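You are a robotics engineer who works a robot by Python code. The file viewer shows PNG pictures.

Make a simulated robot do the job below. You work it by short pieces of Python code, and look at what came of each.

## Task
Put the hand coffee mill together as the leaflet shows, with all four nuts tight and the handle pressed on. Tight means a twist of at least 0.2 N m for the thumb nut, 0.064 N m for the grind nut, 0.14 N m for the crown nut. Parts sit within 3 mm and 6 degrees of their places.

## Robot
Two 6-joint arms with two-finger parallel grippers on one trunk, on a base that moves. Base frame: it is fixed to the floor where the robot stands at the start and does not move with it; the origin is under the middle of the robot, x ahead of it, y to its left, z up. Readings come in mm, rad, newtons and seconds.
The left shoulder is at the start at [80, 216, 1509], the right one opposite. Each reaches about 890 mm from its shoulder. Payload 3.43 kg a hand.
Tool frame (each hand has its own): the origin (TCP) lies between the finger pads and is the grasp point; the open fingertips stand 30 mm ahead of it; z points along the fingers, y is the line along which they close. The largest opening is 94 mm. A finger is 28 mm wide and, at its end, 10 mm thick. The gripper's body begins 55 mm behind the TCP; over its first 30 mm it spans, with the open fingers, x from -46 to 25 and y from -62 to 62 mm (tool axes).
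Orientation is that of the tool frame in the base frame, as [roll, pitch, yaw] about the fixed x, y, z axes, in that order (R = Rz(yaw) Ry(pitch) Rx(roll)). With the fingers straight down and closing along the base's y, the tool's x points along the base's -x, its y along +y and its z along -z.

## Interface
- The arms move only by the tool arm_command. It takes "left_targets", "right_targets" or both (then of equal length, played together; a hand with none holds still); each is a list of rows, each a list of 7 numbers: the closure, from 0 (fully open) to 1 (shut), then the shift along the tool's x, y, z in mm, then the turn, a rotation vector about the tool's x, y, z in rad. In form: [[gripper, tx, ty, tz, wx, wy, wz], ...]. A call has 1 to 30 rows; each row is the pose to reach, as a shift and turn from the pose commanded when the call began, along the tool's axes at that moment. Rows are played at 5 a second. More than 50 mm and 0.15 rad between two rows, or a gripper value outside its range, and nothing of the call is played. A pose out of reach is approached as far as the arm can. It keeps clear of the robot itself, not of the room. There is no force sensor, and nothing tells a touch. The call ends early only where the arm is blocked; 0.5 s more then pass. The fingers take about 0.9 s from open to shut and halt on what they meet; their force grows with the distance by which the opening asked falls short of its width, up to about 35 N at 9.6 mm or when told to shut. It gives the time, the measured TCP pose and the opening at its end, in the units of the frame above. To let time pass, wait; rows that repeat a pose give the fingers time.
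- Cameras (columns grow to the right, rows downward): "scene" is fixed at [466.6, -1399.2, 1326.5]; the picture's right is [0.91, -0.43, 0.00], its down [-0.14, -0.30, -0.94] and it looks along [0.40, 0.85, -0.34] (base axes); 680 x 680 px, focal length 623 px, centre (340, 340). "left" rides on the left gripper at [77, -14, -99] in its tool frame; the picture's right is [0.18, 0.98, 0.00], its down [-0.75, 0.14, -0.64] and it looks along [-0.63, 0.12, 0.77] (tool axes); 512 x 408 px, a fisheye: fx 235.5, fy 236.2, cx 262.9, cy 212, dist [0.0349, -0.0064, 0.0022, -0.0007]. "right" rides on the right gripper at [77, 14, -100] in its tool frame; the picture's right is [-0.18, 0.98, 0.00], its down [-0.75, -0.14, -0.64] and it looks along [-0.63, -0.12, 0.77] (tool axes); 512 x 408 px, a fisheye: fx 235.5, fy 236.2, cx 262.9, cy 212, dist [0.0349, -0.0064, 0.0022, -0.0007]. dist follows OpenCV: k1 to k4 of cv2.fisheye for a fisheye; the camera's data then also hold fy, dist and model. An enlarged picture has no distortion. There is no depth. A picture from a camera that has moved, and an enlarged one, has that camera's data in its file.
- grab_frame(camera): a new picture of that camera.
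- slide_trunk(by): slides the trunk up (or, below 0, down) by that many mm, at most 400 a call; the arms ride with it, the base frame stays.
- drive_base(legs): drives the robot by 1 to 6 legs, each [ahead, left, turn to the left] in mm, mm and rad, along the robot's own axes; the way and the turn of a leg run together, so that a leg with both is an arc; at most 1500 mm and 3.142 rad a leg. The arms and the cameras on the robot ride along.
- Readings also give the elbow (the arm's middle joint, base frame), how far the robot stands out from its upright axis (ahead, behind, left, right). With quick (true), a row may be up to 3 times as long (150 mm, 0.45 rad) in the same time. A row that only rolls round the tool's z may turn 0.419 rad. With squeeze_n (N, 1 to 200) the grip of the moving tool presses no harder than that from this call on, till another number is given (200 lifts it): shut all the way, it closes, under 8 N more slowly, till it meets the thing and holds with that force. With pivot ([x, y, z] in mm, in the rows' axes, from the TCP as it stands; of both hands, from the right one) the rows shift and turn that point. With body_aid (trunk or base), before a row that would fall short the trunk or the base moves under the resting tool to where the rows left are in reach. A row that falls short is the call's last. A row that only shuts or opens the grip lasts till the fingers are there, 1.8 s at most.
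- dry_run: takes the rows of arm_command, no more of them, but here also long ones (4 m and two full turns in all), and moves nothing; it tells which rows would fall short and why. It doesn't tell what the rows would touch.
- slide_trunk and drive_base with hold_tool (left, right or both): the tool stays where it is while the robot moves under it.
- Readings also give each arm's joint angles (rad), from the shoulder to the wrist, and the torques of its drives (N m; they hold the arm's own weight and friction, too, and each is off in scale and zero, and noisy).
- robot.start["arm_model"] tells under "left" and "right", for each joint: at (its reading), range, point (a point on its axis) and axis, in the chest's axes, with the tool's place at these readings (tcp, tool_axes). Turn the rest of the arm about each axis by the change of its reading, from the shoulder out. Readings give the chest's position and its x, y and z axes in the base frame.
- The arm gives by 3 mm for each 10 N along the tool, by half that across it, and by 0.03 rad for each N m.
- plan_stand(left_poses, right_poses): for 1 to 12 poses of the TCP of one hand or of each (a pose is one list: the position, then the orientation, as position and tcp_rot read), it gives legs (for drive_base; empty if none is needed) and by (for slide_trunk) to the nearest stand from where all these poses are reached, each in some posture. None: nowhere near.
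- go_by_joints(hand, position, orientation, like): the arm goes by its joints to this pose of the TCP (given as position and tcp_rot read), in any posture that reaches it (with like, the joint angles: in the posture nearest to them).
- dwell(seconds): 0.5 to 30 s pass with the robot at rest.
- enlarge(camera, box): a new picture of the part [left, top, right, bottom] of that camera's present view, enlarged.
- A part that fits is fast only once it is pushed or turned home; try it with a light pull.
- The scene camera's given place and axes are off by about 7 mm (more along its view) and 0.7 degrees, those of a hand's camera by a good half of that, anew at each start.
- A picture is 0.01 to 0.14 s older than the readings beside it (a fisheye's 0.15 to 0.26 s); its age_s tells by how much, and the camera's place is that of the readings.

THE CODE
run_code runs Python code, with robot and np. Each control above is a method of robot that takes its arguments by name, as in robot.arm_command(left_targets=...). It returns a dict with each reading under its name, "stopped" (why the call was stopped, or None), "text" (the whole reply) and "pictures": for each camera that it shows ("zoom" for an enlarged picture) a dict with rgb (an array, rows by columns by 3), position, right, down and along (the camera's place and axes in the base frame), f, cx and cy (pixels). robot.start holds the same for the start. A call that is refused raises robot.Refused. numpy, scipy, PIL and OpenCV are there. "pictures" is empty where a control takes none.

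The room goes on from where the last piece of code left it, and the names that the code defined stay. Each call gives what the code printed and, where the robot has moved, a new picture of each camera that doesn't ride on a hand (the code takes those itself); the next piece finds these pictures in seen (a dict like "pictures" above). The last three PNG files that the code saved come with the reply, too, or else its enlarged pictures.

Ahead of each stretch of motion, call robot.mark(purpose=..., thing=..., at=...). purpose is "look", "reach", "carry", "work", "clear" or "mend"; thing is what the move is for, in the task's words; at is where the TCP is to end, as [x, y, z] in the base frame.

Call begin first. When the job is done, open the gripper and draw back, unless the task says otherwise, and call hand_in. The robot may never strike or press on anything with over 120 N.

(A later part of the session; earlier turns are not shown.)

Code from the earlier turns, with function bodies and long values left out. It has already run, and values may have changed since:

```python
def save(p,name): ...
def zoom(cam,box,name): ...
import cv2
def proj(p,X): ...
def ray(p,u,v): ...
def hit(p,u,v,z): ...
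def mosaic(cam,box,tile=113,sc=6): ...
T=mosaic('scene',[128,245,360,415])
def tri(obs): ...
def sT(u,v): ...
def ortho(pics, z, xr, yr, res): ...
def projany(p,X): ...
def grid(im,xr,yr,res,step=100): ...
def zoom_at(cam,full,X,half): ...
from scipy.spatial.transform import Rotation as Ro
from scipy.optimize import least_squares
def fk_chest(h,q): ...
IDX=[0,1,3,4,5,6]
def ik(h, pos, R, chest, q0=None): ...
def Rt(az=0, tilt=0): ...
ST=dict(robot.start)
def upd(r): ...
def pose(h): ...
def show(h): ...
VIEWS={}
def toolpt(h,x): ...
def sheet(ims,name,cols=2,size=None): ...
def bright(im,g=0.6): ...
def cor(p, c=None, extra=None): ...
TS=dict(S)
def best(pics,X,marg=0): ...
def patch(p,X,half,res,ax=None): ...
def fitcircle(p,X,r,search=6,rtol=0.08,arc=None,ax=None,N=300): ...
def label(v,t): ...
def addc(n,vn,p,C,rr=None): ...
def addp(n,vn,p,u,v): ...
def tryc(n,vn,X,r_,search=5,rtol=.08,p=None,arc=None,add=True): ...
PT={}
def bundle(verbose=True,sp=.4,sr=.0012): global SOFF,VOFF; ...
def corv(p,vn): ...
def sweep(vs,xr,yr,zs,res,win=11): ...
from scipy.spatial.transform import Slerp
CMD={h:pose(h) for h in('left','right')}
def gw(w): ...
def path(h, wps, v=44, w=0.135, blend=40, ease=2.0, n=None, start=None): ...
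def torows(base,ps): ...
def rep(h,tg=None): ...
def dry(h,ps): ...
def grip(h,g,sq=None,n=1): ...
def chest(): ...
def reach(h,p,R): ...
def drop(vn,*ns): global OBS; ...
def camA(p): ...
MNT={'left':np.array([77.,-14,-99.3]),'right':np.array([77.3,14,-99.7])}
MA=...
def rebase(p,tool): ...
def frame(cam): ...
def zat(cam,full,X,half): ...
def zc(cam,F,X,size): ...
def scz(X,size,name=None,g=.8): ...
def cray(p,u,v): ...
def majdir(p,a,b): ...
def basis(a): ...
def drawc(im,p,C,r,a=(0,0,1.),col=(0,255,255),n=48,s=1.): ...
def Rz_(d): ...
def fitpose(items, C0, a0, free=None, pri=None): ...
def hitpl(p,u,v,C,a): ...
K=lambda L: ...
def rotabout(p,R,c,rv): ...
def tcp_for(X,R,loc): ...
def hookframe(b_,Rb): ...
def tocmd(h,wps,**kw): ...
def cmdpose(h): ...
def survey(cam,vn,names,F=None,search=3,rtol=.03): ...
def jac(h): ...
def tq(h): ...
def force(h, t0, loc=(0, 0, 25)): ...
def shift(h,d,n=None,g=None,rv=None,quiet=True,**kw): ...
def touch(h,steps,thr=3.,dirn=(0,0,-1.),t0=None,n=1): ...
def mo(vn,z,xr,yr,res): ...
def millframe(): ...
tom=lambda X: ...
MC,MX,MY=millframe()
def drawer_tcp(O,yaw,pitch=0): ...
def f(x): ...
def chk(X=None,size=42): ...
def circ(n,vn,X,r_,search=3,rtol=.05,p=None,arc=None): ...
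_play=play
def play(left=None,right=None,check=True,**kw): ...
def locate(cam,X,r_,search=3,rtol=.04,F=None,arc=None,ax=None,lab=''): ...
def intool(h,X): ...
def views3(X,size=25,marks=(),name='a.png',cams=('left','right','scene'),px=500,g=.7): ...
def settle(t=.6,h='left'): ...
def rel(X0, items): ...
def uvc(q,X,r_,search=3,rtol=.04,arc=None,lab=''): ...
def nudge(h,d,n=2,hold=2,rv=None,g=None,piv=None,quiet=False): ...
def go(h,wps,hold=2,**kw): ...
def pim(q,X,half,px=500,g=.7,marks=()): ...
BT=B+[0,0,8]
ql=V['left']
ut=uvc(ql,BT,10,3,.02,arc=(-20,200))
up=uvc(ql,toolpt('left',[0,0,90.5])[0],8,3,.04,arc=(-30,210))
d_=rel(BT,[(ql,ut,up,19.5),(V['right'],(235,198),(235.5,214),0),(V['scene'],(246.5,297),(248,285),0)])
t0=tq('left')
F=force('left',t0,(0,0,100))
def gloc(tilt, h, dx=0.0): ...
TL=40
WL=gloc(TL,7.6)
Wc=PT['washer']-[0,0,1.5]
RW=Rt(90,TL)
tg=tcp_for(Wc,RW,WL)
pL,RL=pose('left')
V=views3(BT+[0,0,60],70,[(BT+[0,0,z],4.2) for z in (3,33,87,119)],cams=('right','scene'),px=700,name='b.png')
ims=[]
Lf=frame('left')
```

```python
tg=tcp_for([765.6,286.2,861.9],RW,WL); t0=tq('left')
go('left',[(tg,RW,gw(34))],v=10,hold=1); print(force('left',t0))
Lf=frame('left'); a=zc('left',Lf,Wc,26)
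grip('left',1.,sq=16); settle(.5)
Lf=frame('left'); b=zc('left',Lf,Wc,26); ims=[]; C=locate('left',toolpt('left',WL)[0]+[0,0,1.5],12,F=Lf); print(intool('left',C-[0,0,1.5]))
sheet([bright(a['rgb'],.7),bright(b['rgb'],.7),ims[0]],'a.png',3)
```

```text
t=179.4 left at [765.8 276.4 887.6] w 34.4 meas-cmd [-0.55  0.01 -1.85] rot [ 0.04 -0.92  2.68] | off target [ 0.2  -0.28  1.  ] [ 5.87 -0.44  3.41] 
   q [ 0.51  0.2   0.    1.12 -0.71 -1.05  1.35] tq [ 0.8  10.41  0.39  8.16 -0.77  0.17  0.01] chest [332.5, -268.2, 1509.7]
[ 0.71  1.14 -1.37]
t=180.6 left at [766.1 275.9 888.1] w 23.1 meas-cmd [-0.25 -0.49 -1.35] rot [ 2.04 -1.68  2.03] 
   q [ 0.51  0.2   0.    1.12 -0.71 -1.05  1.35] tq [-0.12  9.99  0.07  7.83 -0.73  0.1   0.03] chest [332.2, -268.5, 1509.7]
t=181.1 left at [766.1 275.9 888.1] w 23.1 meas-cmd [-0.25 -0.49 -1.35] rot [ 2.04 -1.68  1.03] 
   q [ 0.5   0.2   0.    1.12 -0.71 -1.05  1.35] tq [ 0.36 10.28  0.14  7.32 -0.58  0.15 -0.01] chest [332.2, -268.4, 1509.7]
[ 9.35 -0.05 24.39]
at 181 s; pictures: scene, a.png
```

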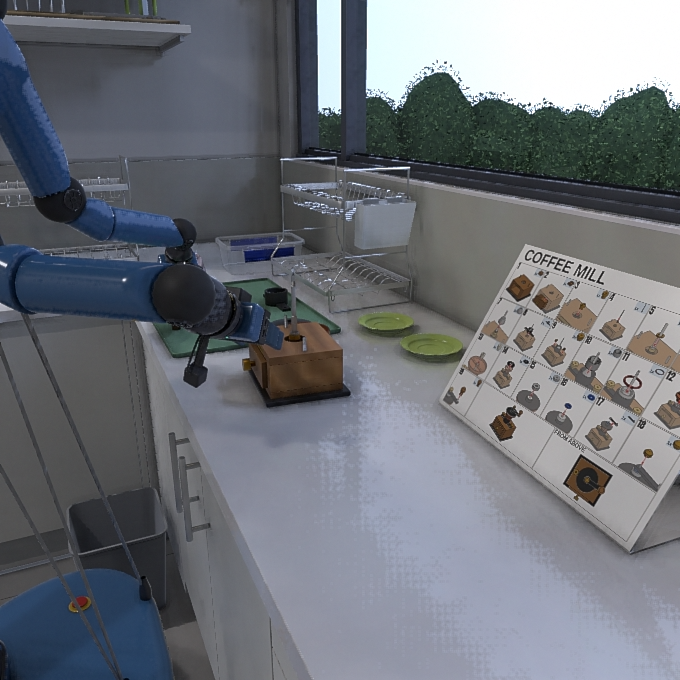

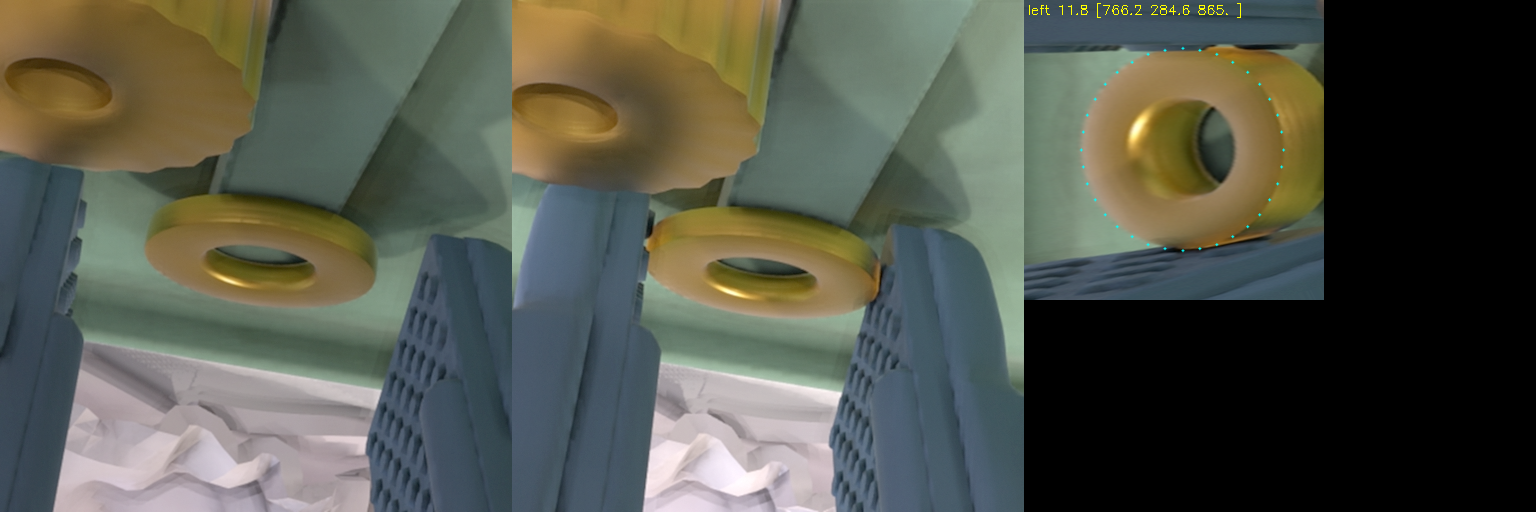

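```python
WL=np.array([8.9,0,25.2]); TIP=np.array([848.6,-397.6,1063.6]); RP=Rt(-22,TL)
def carry(h,loc,X,R,lift=70,over=22,mid=None,hold=3,**kw):
    p,R0=pose(h); tg=tcp_for(X,R,loc); sl=Slerp([0,1],Ro.from_matrix([R0,R])); top=tg+[0,0,over]; up_=p+[0,0,lift]
    m=(up_+top)/2 if mid is None else np.array(mid,float); m[2]=max(m[2],top[2]-25)
    return go(h,[(up_,sl(.04).as_matrix()),(m,sl(.55).as_matrix()),(top,R),(tg,R)],blend=40,hold=hold,**kw)
robot.mark(purpose='carry',thing='brass washer',at=tcp_for(BT+[0,0,4.5],RP,WL).tolist())
carry('left',WL,TIP+[0,0,6],RP)
V=views3(TIP+[0,0,3],20,[(toolpt('left',WL)[0]+[0,0,1.5],12)])
```

```text
t=186.0 left at [ 838.  -392.2 1099.8] w 23.1 meas-cmd [-1.81  1.05  2.58] rot [-0.77  2.83 -1.18] | off target [-1.9   1.89  5.17] [-2.81  4.51 -2.21] 
   q [-0.76  0.22  0.    1.77 -0.24 -1.33  0.35] tq [ 0.45 11.76  0.24  8.65 -0.4   0.64  0.01] chest [332.3, -268.6, 1509.7]
at 186 s; pictures: scene, a.png
```

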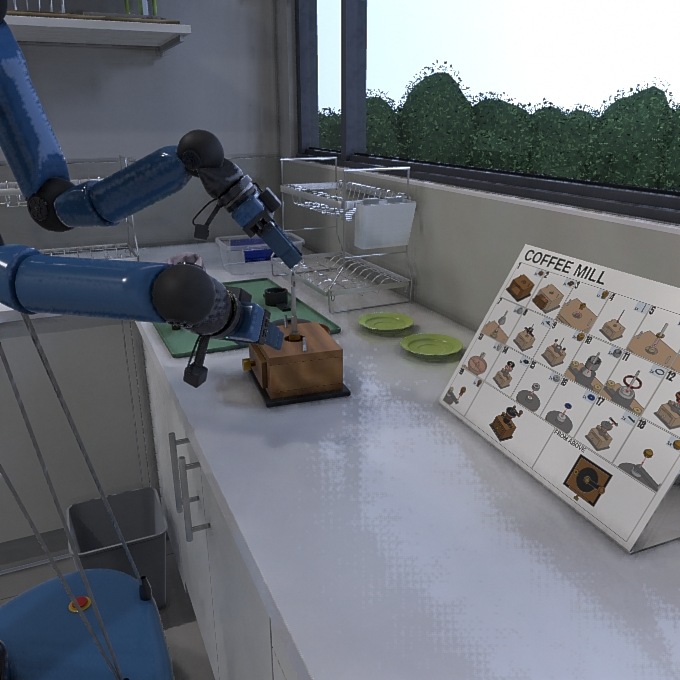

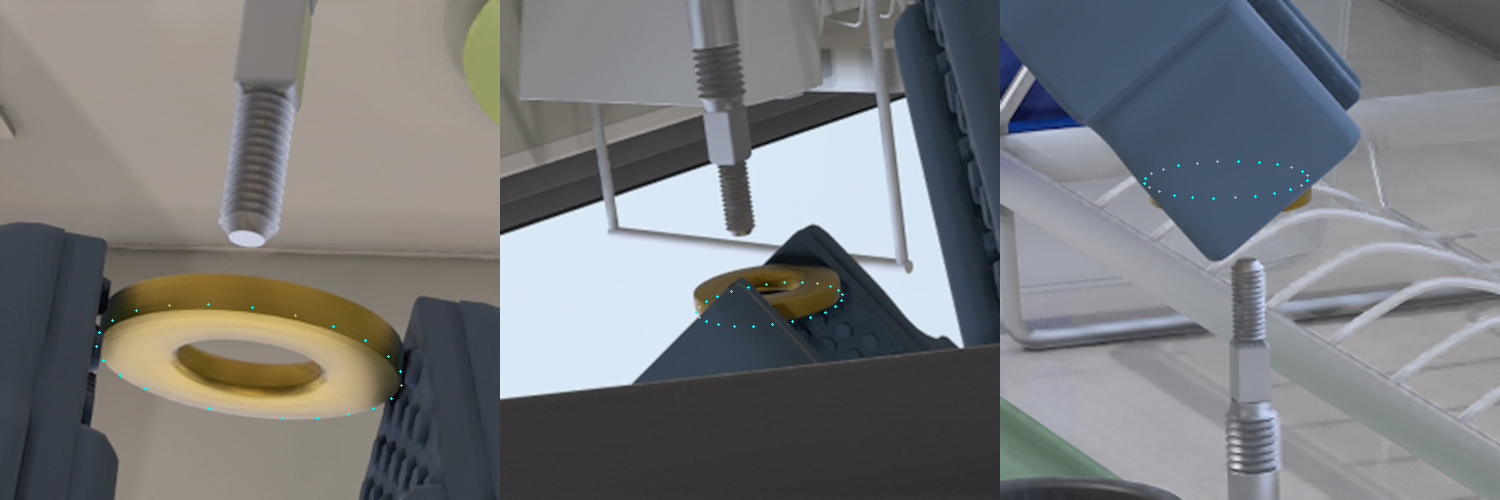

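```python
d_=rel(TIP,[(V['left'],(247,239),(251,364),3),(V['right'],(240,234),(267,286),0),(V['scene'],(247,260),(230.5,197),0)])
pL,RL=pose('left'); t0=tq('left'); p1=pL-[d_[0],d_[1],0]; zb=TIP[2]+d_[2]
go('left',[(p1+[0,0,-d_[2]+3],RP),(p1+[0,0,-d_[2]-16],RP)],v=7,blend=2,hold=2)
V=views3(TIP+[0,0,-14],20,[])
```

```text
offset [-1.85  2.35  8.98] res [0.55, 0.41, 0.47]
t=187.7 left at [ 840.3 -395.8 1072.8] w 23.1 meas-cmd [-1.43 -0.22  0.56] rot [-7.3  -1.94 -4.42] | off target [ 0.45 -1.25 -2.02] [-6.53 -4.77 -3.23] 
   q [-0.76  0.21  0.    1.7  -0.25 -1.24  0.38] tq [ 0.47 11.87  0.32  8.6  -0.35  0.66 -0.04] chest [332.2, -268.4, 1509.7]
at 188 s; pictures: scene, a.png
```

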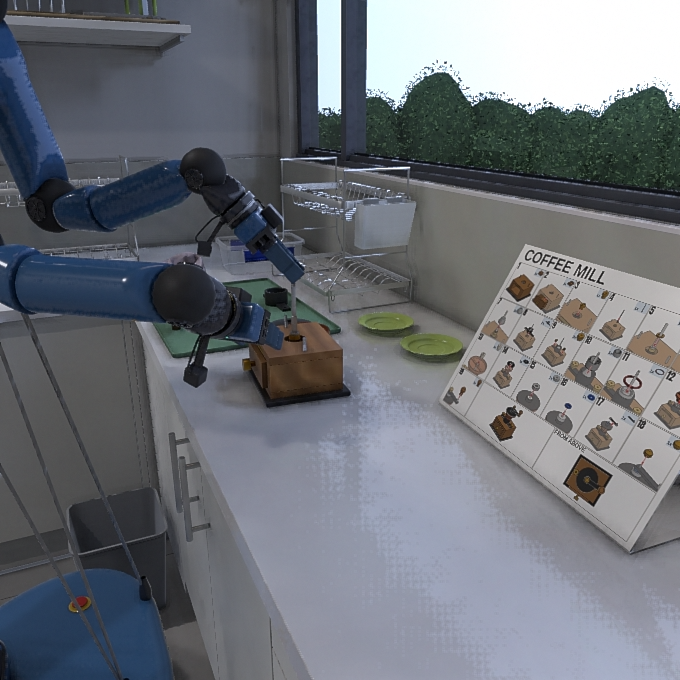

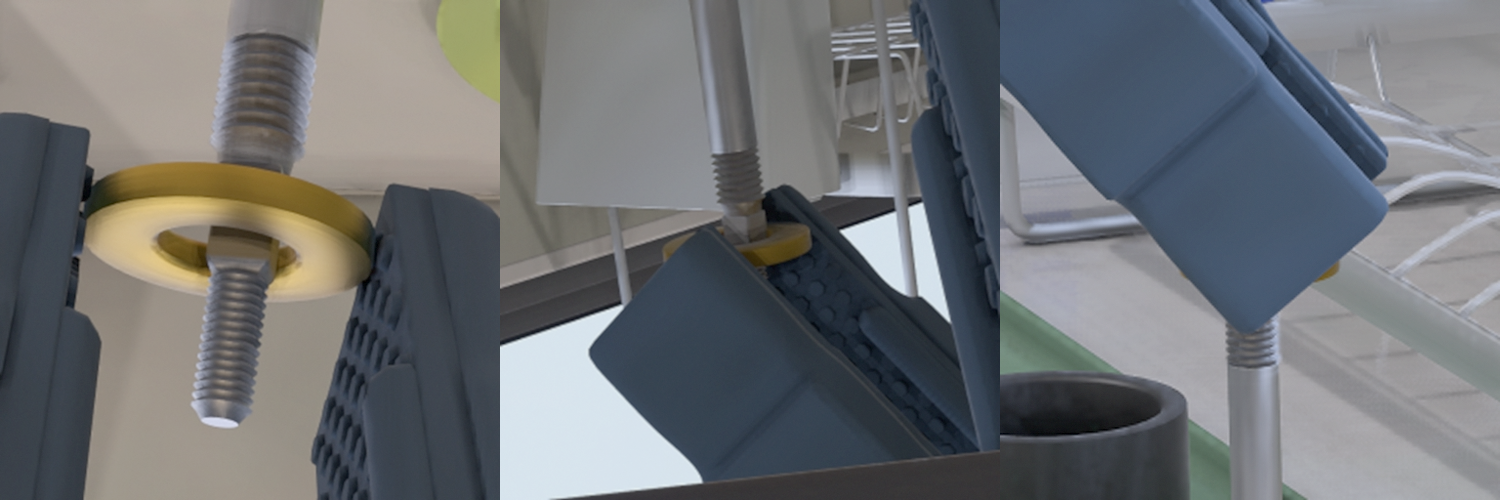

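```python
pL,RL=pose('left'); p1=pL+[-.5,1.2,0]
go('left',[(p1+[0,0,-3],),(p1+[0,0,-65],)],v=16,blend=1,hold=2)
V=views3(BT+[0,0,34],20,[])
```

```text
t=189.6 left at [ 840.7 -394.1 1007.6] w 23.1 meas-cmd [-0.4  -0.19  0.34] rot [-7.3  -1.94 -4.42] | off target [ 0.9  0.5 -0.2] [0. 0. 0.] 
   q [-0.76  0.18  0.    1.52 -0.28 -1.05  0.43] tq [ 0.47 11.21  0.22  8.81 -0.31  0.65 -0.01] chest [332.2, -268.4, 1509.7]
at 190 s; pictures: scene, a.png
```

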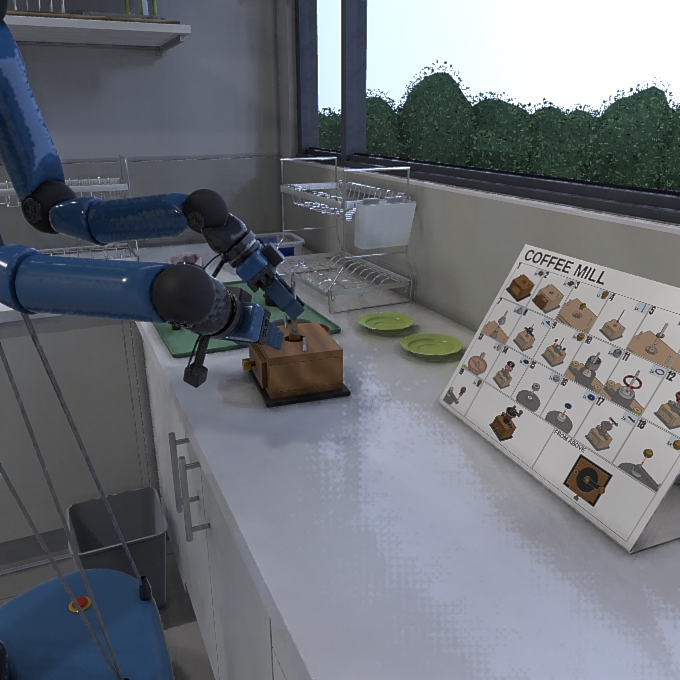

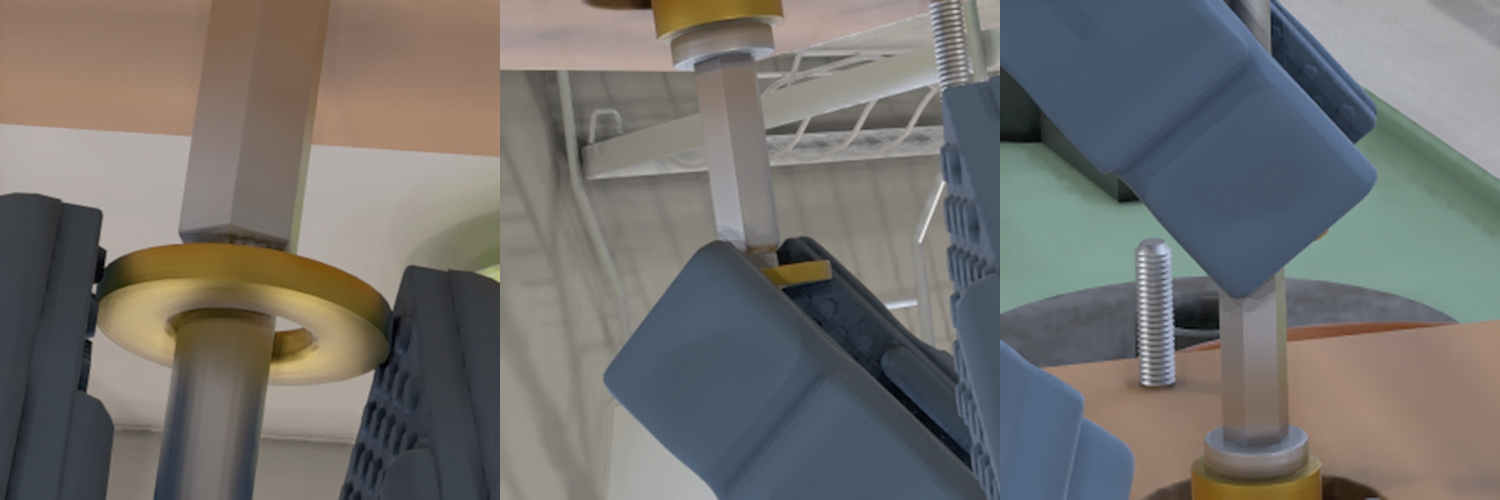

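```python
def meas(h): return np.array(ST[h+'_position'],float),Ro.from_euler('xyz',ST[h+'_tcp_rot']).as_matrix()
Q=Ro.from_rotvec([-.003,-.0013,.0003]).as_matrix(); CMD['left']=(CMD['left'][0]+[-.8,0,.9],Q@CMD['left'][1]); CMD['right']=meas('right')
PAIRS={'left':[],'right':[]}
def pose(h): return CMD[h][0].copy(),CMD[h][1].copy()
def rep(h,tg=None):
    p,R=meas(h); print(f"t={ST['time']} {h} cmd {CMD[h][0]} w {ST[h+'_width']} meas-cmd {p-CMD[h][0]} rot {Ro.from_matrix(R@CMD[h][1].T).as_rotvec()*1000} q",np.array(ST[h+'_joint angles'])[IDX],'tq',tq(h))
    if tg is not None: PAIRS[h].append((CMD[h][0].copy(),CMD[h][1].copy(),p,R))
def refit(h):
    P=PAIRS[h]; c=np.mean([a[0] for a in P],0)
    def f(x):
        Q=Ro.from_rotvec(x[3:]).as_matrix(); return np.concatenate([np.r_[(a[2]-(c+Q@(a[0]-c)+x[:3]))/.9,Ro.from_matrix(a[3]@(Q@a[1]).T).as_rotvec()/.003] for a in P])
    s=least_squares(f,np.zeros(6),x_scale=[1,1,1,.003,.003,.003],loss='soft_l1'); Q=Ro.from_rotvec(s.x[3:]).as_matrix(); T_=lambda p,R:(c+Q@(p-c)+s.x[:3],Q@R)
    CMD[h]=T_(*CMD[h]); PAIRS[h]=[(*T_(a[0],a[1]),a[2],a[3]) for a in P]; r=s.fun.reshape(-1,6)
    print('refit',h,len(P),s.x*[1,1,1,1e3,1e3,1e3],'scatter',r.std(0)*[.9,.9,.9,3,3,3])
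def est(h):
    (p,R),(p2,R2_)=CMD[h],meas(h); return .5*p+.5*p2,Ro.from_matrix([R,R2_]).mean([.65,.35]).as_matrix()
def frame(cam):
    p=robot.grab_frame(camera=cam)['pictures'][cam]; p['cam']=cam
    if cam!='scene': rebase(p,pose(cam)); p['w']=ST[cam+'_width']/2
    return p
def rebase(p,tool):
    if p.get('reb'): return p
    tp,R=tool; c=p['cam']; p['raw']=(p['position'],camA(p)); p['tool']=tool
    A=Ro.from_matrix([R@MA[c],camA(p)]).mean().as_matrix()
    p.update(position=tp+R@MNT[c],right=A[:,0],down=A[:,1],along=A[:,2],reb=True); return p
def play(left=None,right=None,check=True,**kw):
    A={h:v for h,v in(('left',left),('right',right)) if v}
    if check:
        for h,v in A.items():
            p,R=pose(h)
            if max(np.linalg.norm(x[0]-p) for x in v)<12 and max(Ro.from_matrix(R.T@x[1]).magnitude() for x in v)<.1: continue
            ps=v[::-1][::-(-len(v)//30)][::-1]; r=robot.dry_run(**{h+'_targets':torows(pose(h),ps)})
            if 'every row' not in r['text']: raise RuntimeError(r['text'])
    r=_play(left=left,right=right,**kw)
    for h,v in A.items():
        if r['stopped']: CMD[h]=meas(h); PAIRS[h]=[]; raise RuntimeError('stopped')
        if np.linalg.norm(meas(h)[0]-v[-1][0])>16 or Ro.from_matrix(meas(h)[1].T@v[-1][1]).magnitude()>.08: print('FELL SHORT',r['text']); CMD[h]=meas(h); PAIRS[h]=[]; raise RuntimeError('short')
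    return r
def touch(h,steps,thr=3.,dirn=(0,0,-1.),t0=None,n=1,loc=(0,0,25)):
    t0=tq(h) if t0 is None else t0; dirn=np.array(dirn,float)
    for s in steps:
        r=shift(h,dirn*s,n=max(n,int(np.ceil(s/6)))); F=force(h,t0,loc); print(f'  step {s} cmd',pose(h)[0],'dev',meas(h)[0]-CMD[h][0],'F',F)
        if -F@dirn>thr or r['stopped']: return True
    return False
t0=tq('left'); pL,RL=pose('left'); p1=pL+[-.4,-1.05,0]
go('left',[(p1+[0,0,-1],),(p1+[0,0,-9],)],n=3,hold=2,blend=.5); F=force('left',t0); print(F)
V=views3(BT+[0,0,26],22,[])
```

```text
t=190.7 left cmd [ 839.9  -394.96  999.16] w 23.1 meas-cmd [ 0.8  -0.14  0.54] rot [-4.29 -0.65 -4.72] q [-0.76  0.18  1.5  -0.28 -1.02  0.45] tq [ 0.65 11.65  8.79 -0.32  0.65 -0.05]
[-0.33  0.02  0.04]
at 191 s; pictures: scene, a.png
```

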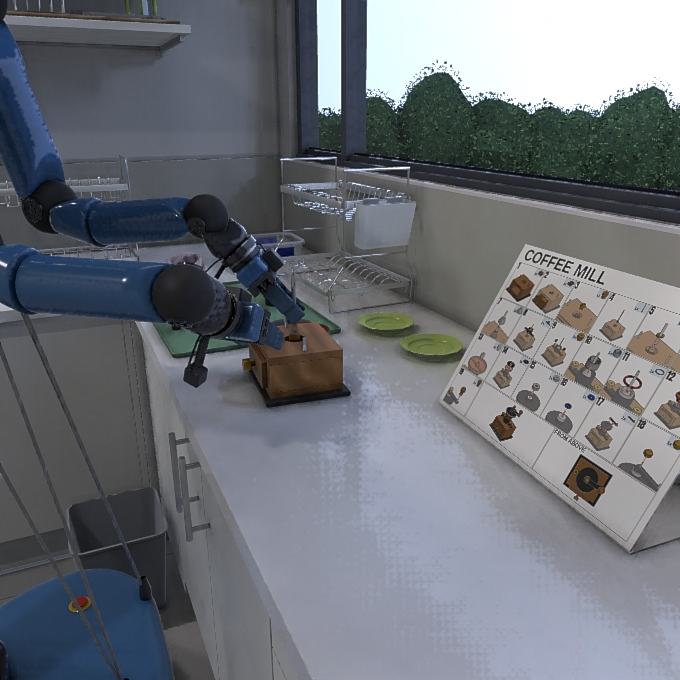

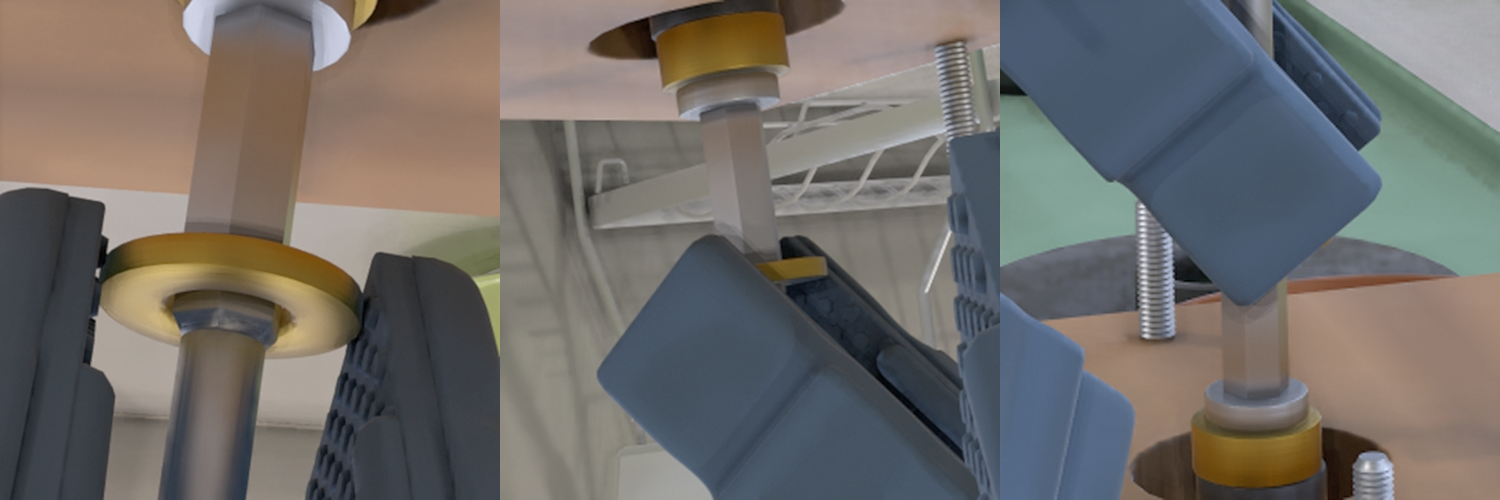

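```python
touch('left',[23.5,1.5,1.2,1.2],thr=2.5,t0=t0)
def release(h,w,up=.8):
    p,R=pose(h); return play(**{h:[(p+[0,0,up],R,gw(w))]*2},quiet=True)
def back(h,dist=32,up=12):
    p,R=pose(h); a=R[:,2].copy(); a[2]=0; a/=np.linalg.norm(a); return p-a*dist+[0,0,up]
robot.mark(purpose='clear',thing='brass washer',at=back('left').tolist())
release('left',38); settle(.5)
V=views3(BT+[0,0,6],24,[(BT+[0,0,3],12)])
o=[]
for vn in('L0','L1','L2'):
    q=best([corv(p,vn) for p in VIEWS[vn]],np.array([702,92,860.]),20); o.append(pim(q,[702,92,862],16,400))
o.append(cv2.resize(bright(T[395:455,190:250],.8),(400,400),interpolation=cv2.INTER_CUBIC)); sheet(o,'b.png',4)
print(hitpl(cor(TS),220,418,np.array([702,92,0]),np.array([0,1.,0])),hitpl(cor(TS),220,432,np.array([702,92,0]),np.array([0,1.,0])))
```

```text
step 23.5 cmd [ 839.9  -394.96  975.66] dev [-0.8  -0.34 -0.46] F [ 1.05 -0.11 -0.88]
  step 1.5 cmd [ 839.9  -394.96  974.16] dev [-1.2  -0.14  0.84] F [0.4  0.5  2.49]
  step 1.2 cmd [ 839.9  -394.96  972.96] dev [-1.1  -0.24  1.94] F [-1.96  1.45  6.06]
t=194.1 left cmd [ 839.9  -394.96  973.76] w 38.1 meas-cmd [-1.9   1.66 -0.96] rot [-0.68  2.21 -1.78] q [-0.76  0.19  1.41 -0.29 -0.95  0.47] tq [ 0.3  11.49  8.44 -0.38  0.67  0.  ]
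[700.09  92.   861.3 ] [699.51  92.   855.45]
at 194 s; pictures: scene, a.png, b.png
```

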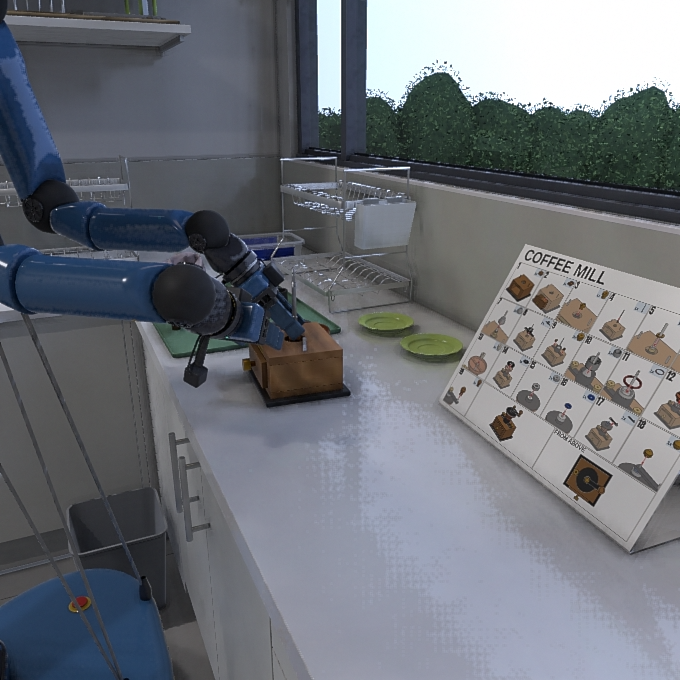

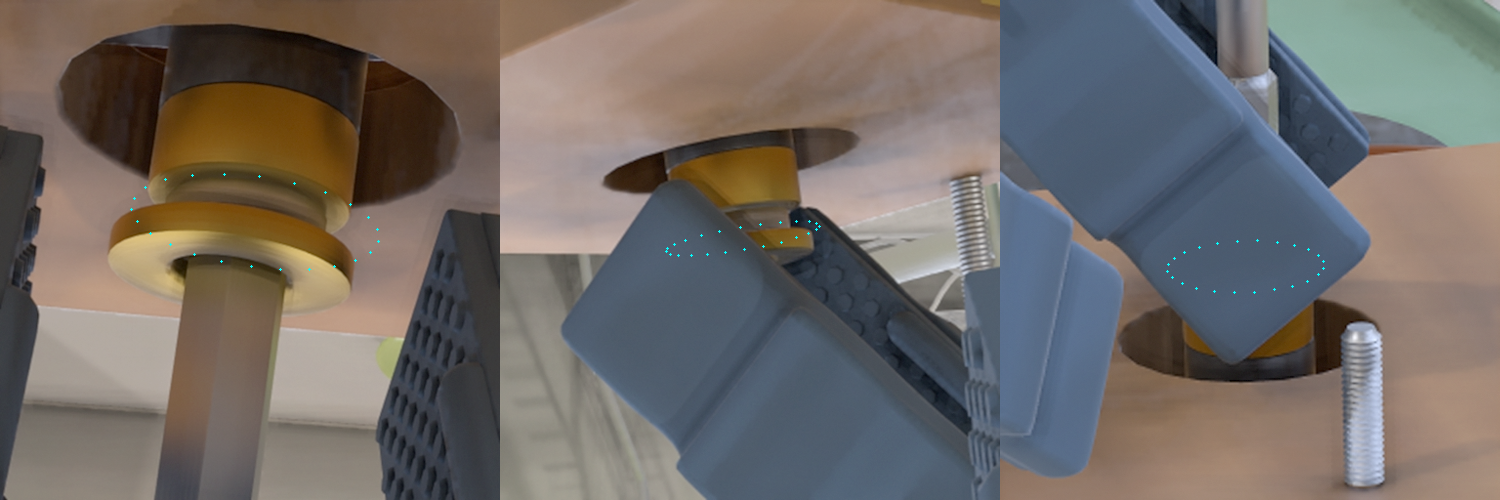

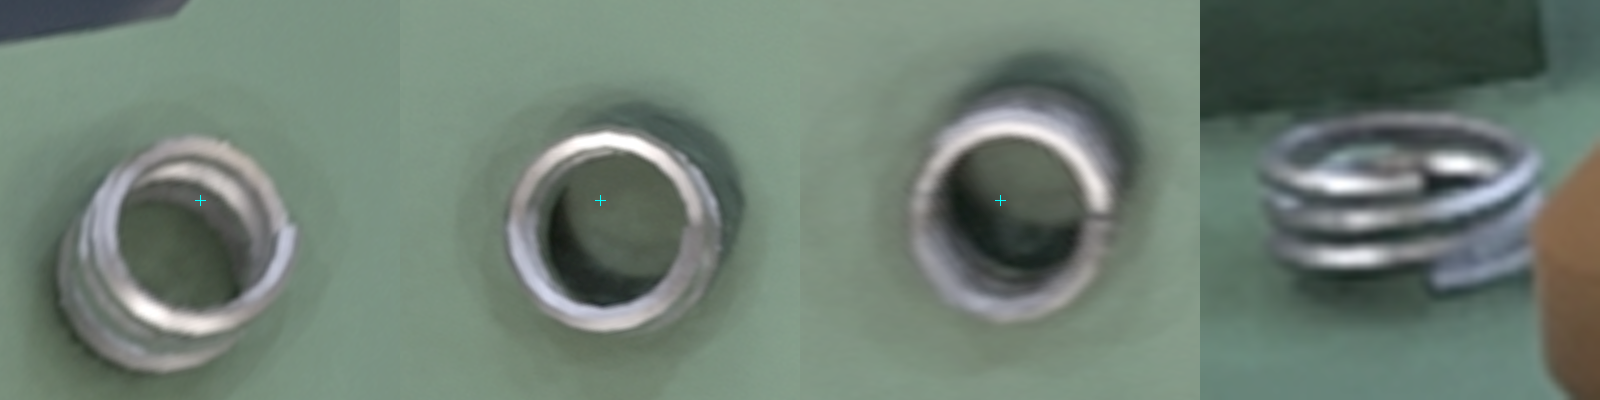

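```python
def frame(cam):
    p=robot.grab_frame(camera=cam)['pictures'][cam]; p['cam']=cam
    if cam!='scene': rebase(p,pose(cam)); p['w']=ST[cam+'_width']/2
    return p
SL=gloc(TL,4.6); Sc=np.array([699.6,91.6,858.5])
for az in (0,15,30,45):
    R=Rt(az,TL); tg=tcp_for(Sc,R,SL); r=robot.dry_run(left_targets=torows(pose('left'),path('left',[(back('left'),),([740,-150,1000],Rt(0,TL)),(tg+[0,0,60],R),(tg,)]))); print(az,reach('left',tg,R),r['text'][:150])
```

```text
0 (array([ 0.79, -0.36,  0.  ,  1.68,  0.62, -0.89, -1.08]), 0.0) left hand would fall short: row 12, 13, 14, 15, 16 (row 12: the arm would meet the robot's body; short by 29.0 mm and 0.0 rad; no clear posture reache
15 (array([ 0.63, -0.41,  0.  ,  1.71,  0.38, -0.67, -0.58]), 0.0) left hand would fall short: row 13, 14, 15, 16 (row 13: the arm would meet the robot's body; short by 45.0 mm and 0.052 rad; no clear posture reaches 
30 (array([ 0.43, -0.42,  0.  ,  1.72, -0.11, -0.6 ,  0.17]), 0.0) left hand would fall short: row 14, 15, 16 (row 14: the arm would meet the robot's body; short by 33.0 mm and 0.052 rad; no clear posture reaches the 
45 (array([ 0.25, -0.39,  0.  ,  1.7 , -0.51, -0.75,  0.82]), 0.0) every row is in reach
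at 194 s; pictures: scene
```

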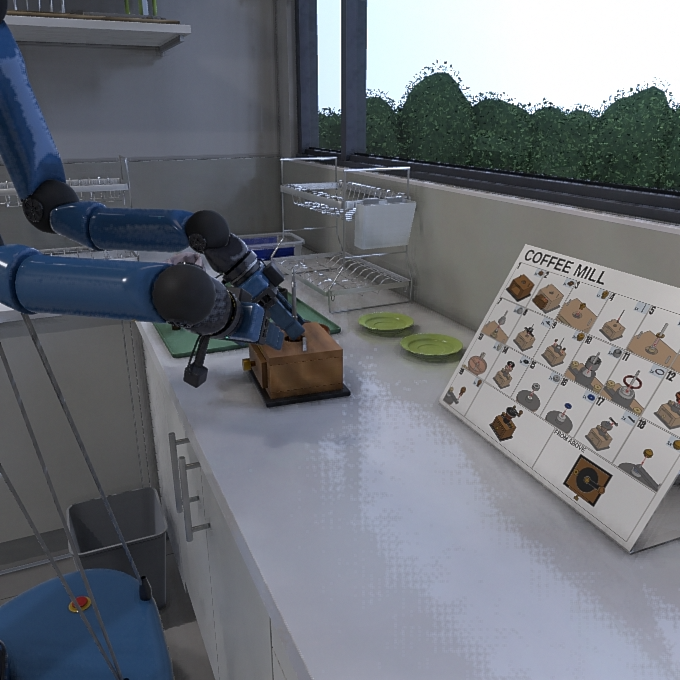

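```python
RS_=Rt(52,TL); tg=tcp_for(Sc,RS_,SL)
robot.mark(purpose='reach',thing='spring',at=tg.tolist())
go('left',[(back('left',36,14),),([775,-200,1005],Rt(10,TL)),(tg+[0,0,75],RS_),(tg+[0,0,20],RS_,gw(30))],blend=25,hold=3)
ims=[]; Lf=frame('left'); C=locate('left',[699.6,91.6,861.2],8,F=Lf,rtol=.06); ims.append(cv2.resize(bright(zc('left',Lf,Sc+[0,0,10],30)['rgb'],.8),(300,300)))
C2=locate('left',PT['hole2'],7.6,F=Lf); print(C2-PT['hole2']); sheet(ims,'a.png',3)
V=views3(BT+[0,0,60],70,[(BT+[0,0,z],4.2) for z in (3,33,87,119)],cams=('right','scene'),px=600,name='b.png')
```

```text
t=198.0 left cmd [694.07  84.52 906.2 ] w 30.0 meas-cmd [-0.47 -0.62 -2.2 ] rot [-1.17  0.34  1.64] q [ 0.16 -0.38  1.76 -0.58 -0.92  1.  ] tq [ 0.71  1.1   8.3  -0.53  0.35 -0.05]
[-2.86 -1.04  0.  ]
at 198 s; pictures: scene, a.png, b.png
```

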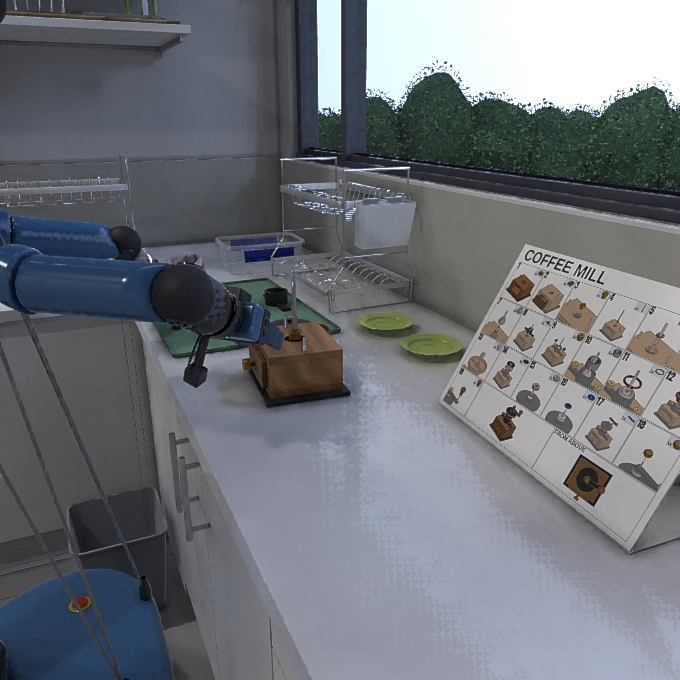

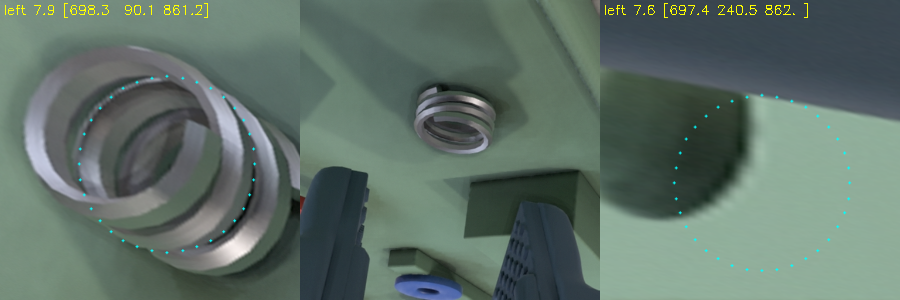

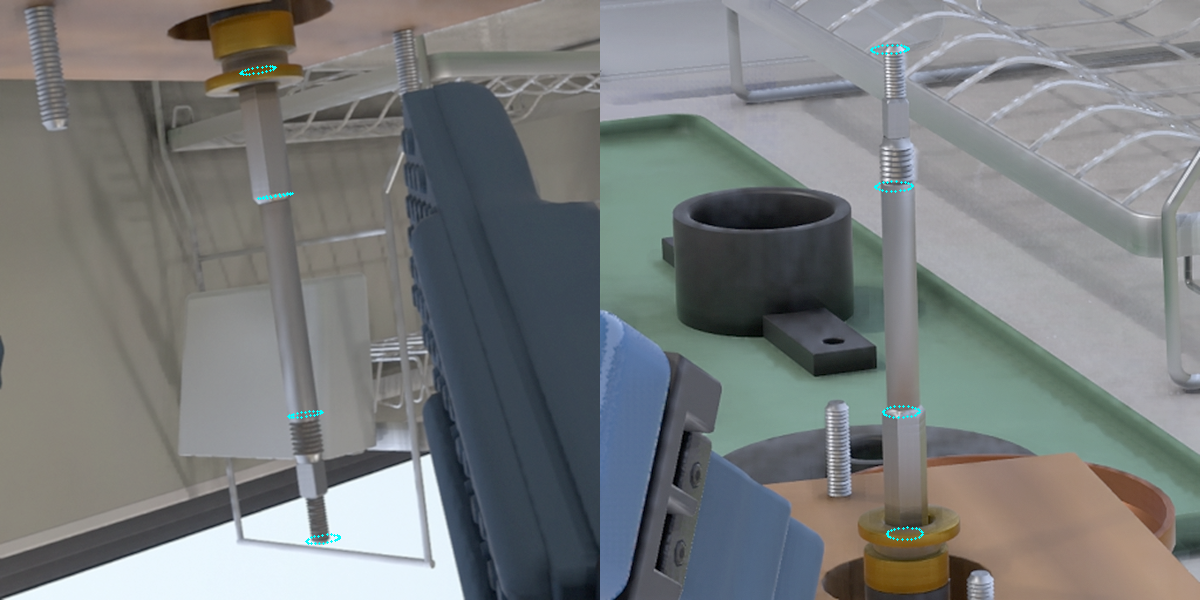

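```python
tg=tcp_for(Sc+[-.3,-.3,1.9],RS_,SL); t0=tq('left')
go('left',[(tg,RS_,gw(26))],v=10,hold=1); print(force('left',t0))
grip('left',1.,sq=14); settle(.5)
Lf=frame('left'); b=zc('left',Lf,toolpt('left',SL)[0],22); ims=[]; C=locate('left',toolpt('left',SL)[0]+[0,0,2.8],8,F=Lf,search=4); print(intool('left',C-[0,0,2.8]))
sheet([bright(b['rgb'],.7),ims[0]],'a.png',2)
```

```text
t=199.3 left cmd [693.77  84.22 888.1 ] w 26.6 meas-cmd [-0.47  0.88  0.3 ] rot [-0.85 -0.88  1.  ] q [ 0.17 -0.37  1.7  -0.6  -0.87  1.03] tq [ 0.15  1.41  8.24 -0.54  0.35 -0.06]
[ 0.14  0.63 -0.53]
t=200.5 left cmd [693.77  84.22 888.1 ] w 15.2 meas-cmd [-0.27  0.98  0.2 ] rot [-0.7   0.94  1.28] q [ 0.17 -0.37  1.7  -0.6  -0.87  1.03] tq [ 0.6   1.8   8.17 -0.62  0.41 -0.02]
t=201.0 left cmd [693.77  84.22 888.1 ] w 15.2 meas-cmd [-0.17  0.98  0.2 ] rot [-0.7   0.94  1.28] q [ 0.17 -0.37  1.7  -0.6  -0.87  1.03] tq [ 0.33  1.24  7.9  -0.62  0.39 -0.02]
[13.19  0.07 25.09]
at 201 s; pictures: scene, a.png
```

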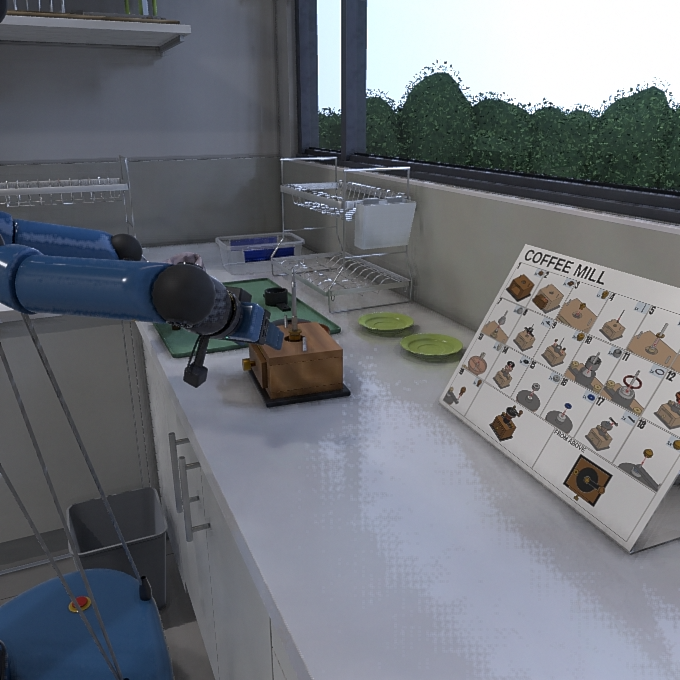

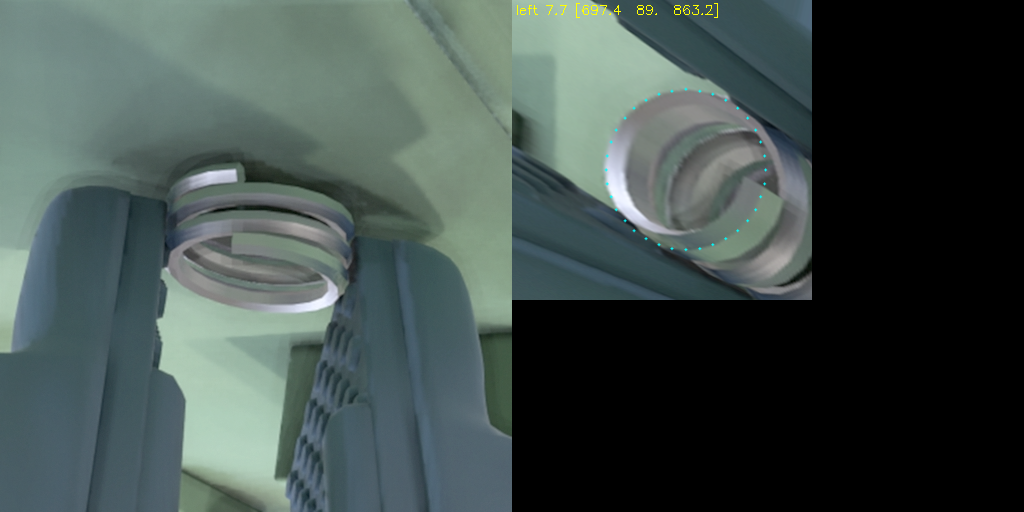

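```python
SL2=SL+1.2*np.array([.64,0,.77]); TIP=np.array([849.2,-398.2,1063.6])
robot.mark(purpose='carry',thing='spring',at=tcp_for(BT+[0,0,10],RP,SL2).tolist())
carry('left',SL2,TIP+[0,0,8.5],RP,lift=80,mid=[790,-150,1075])
V=views3(TIP+[0,0,3],18,[(toolpt('left',SL2)[0]+[0,0,3],8)])
```

```text
t=205.1 left cmd [ 840.86 -394.83 1101.  ] w 15.2 meas-cmd [-0.56  0.53  0.6 ] rot [3.02 2.16 2.04] q [-0.76  0.23  1.76 -0.25 -1.33  0.35] tq [ 0.5  11.95  8.44 -0.38  0.64  0.  ]
at 205 s; pictures: scene, a.png
```

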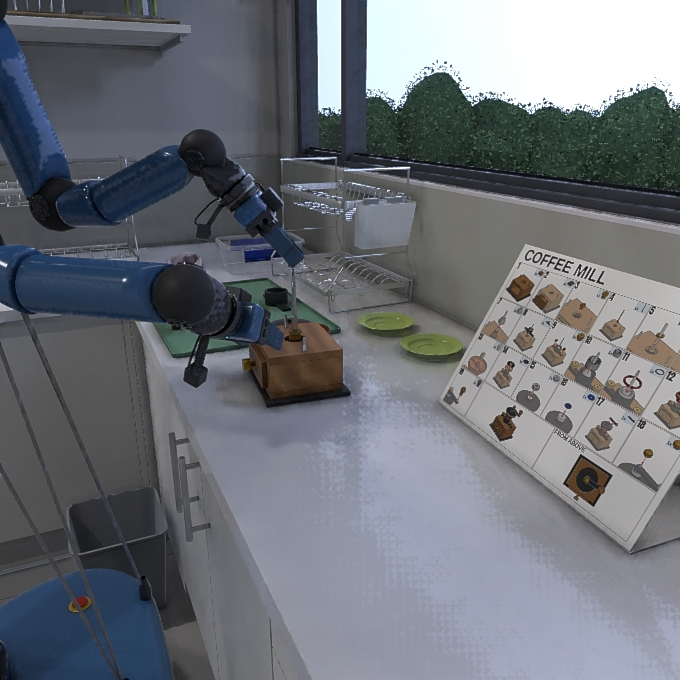

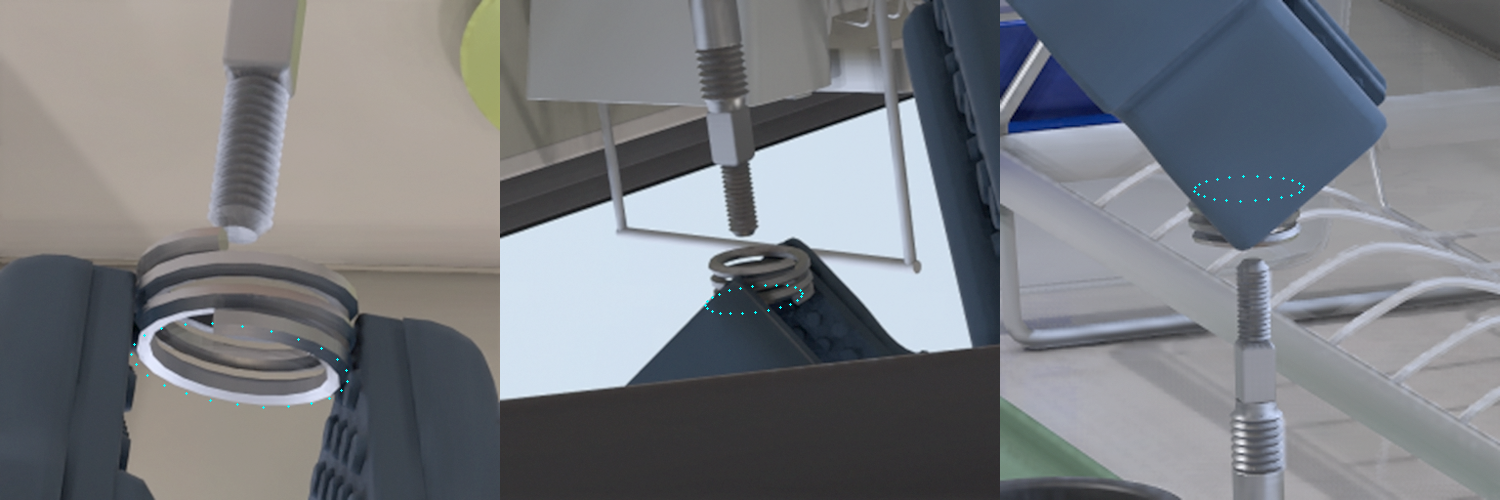

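```python
import inspect
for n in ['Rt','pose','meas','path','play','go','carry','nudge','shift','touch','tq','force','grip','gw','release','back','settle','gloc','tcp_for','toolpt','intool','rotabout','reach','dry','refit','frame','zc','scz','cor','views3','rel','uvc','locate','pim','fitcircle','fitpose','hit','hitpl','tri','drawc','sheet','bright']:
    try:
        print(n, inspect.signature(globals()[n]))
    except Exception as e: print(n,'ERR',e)
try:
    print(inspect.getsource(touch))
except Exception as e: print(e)
d_=rel(TIP,[(V['left'],(237,232),(240,357),7),(V['right'],(243,235),(260,262),0),(V['scene'],(253,260),(245,232),0)])
print(d_)
print(pose('left'), SL2, TIP)
V=views3(TIP,60,[TIP],px=500)
```

```text
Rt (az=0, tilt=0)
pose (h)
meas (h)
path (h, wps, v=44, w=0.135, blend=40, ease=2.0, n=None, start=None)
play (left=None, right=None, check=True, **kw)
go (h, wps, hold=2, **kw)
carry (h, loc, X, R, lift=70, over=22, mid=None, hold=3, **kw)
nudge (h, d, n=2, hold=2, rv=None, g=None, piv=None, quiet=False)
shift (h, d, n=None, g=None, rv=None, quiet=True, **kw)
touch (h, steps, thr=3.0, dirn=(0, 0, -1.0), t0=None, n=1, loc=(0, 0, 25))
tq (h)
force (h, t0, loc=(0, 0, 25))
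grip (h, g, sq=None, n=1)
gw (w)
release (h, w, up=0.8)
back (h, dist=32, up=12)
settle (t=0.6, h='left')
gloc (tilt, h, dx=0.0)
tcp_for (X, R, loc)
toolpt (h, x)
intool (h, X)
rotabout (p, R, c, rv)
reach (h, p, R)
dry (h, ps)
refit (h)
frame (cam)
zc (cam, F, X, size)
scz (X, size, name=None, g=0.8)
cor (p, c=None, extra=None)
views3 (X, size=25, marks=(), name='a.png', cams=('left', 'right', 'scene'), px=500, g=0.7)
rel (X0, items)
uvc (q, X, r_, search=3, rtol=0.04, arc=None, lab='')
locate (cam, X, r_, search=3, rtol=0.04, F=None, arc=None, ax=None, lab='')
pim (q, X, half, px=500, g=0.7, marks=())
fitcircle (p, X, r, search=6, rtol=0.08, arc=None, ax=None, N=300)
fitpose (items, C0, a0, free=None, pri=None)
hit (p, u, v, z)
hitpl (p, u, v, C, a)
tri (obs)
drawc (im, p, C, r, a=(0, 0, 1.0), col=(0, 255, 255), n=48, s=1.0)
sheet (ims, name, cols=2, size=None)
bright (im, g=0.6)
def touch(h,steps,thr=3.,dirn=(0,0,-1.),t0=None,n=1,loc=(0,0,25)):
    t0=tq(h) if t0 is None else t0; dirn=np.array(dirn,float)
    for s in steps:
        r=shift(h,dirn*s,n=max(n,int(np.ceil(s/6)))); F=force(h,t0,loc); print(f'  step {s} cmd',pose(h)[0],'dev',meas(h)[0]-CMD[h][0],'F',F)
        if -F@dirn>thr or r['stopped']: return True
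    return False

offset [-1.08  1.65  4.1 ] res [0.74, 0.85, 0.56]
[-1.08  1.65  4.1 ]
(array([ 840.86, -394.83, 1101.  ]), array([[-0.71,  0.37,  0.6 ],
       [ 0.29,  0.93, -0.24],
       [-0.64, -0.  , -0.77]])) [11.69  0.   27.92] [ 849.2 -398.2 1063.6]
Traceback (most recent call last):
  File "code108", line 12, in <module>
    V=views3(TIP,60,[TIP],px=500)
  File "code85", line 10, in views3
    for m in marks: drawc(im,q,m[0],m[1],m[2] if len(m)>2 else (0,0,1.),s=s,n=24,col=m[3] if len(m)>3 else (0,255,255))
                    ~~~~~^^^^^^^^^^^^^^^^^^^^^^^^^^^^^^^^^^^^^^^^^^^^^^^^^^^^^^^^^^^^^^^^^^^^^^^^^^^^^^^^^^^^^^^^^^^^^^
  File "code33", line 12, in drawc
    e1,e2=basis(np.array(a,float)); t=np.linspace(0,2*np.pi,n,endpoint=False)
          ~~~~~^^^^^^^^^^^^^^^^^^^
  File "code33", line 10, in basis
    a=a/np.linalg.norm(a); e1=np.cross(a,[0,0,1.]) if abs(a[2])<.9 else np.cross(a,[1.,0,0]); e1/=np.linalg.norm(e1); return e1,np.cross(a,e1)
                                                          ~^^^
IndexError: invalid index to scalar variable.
at 205 s; pictures: 644_zoom.png
```

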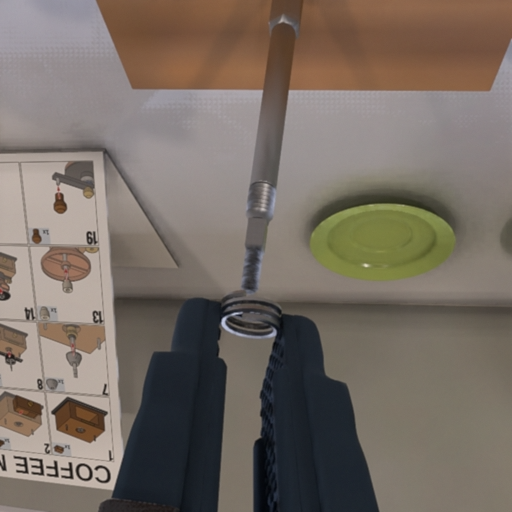

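```python
p,R=pose('left')
robot.mark(purpose='carry',thing='spring',at=(p+[0.5,-1,-117]).round().tolist())
t0=tq('left')
go('left',[(p+[.9,-1.3,-2],R),(p+[.9,-1.3,-20],R),(p+[.6,-.9,-86],R)],v=22,blend=6,hold=3)
print(force('left',t0))
HX=np.array([848.8,-397.7,977.2])
V=views3(HX,22,[(HX,5.2)],px=500)
```

```text
t=207.0 left cmd [ 841.46 -395.73 1015.  ] w 15.2 meas-cmd [-0.16 -0.47 -0.8 ] rot [3.02 2.16 2.04] q [-0.76  0.19  1.53 -0.28 -1.08  0.43] tq [ 0.49 11.63  8.89 -0.34  0.62  0.  ]
[ 0.99 -0.45 -0.97]
at 207 s; pictures: scene, a.png
```

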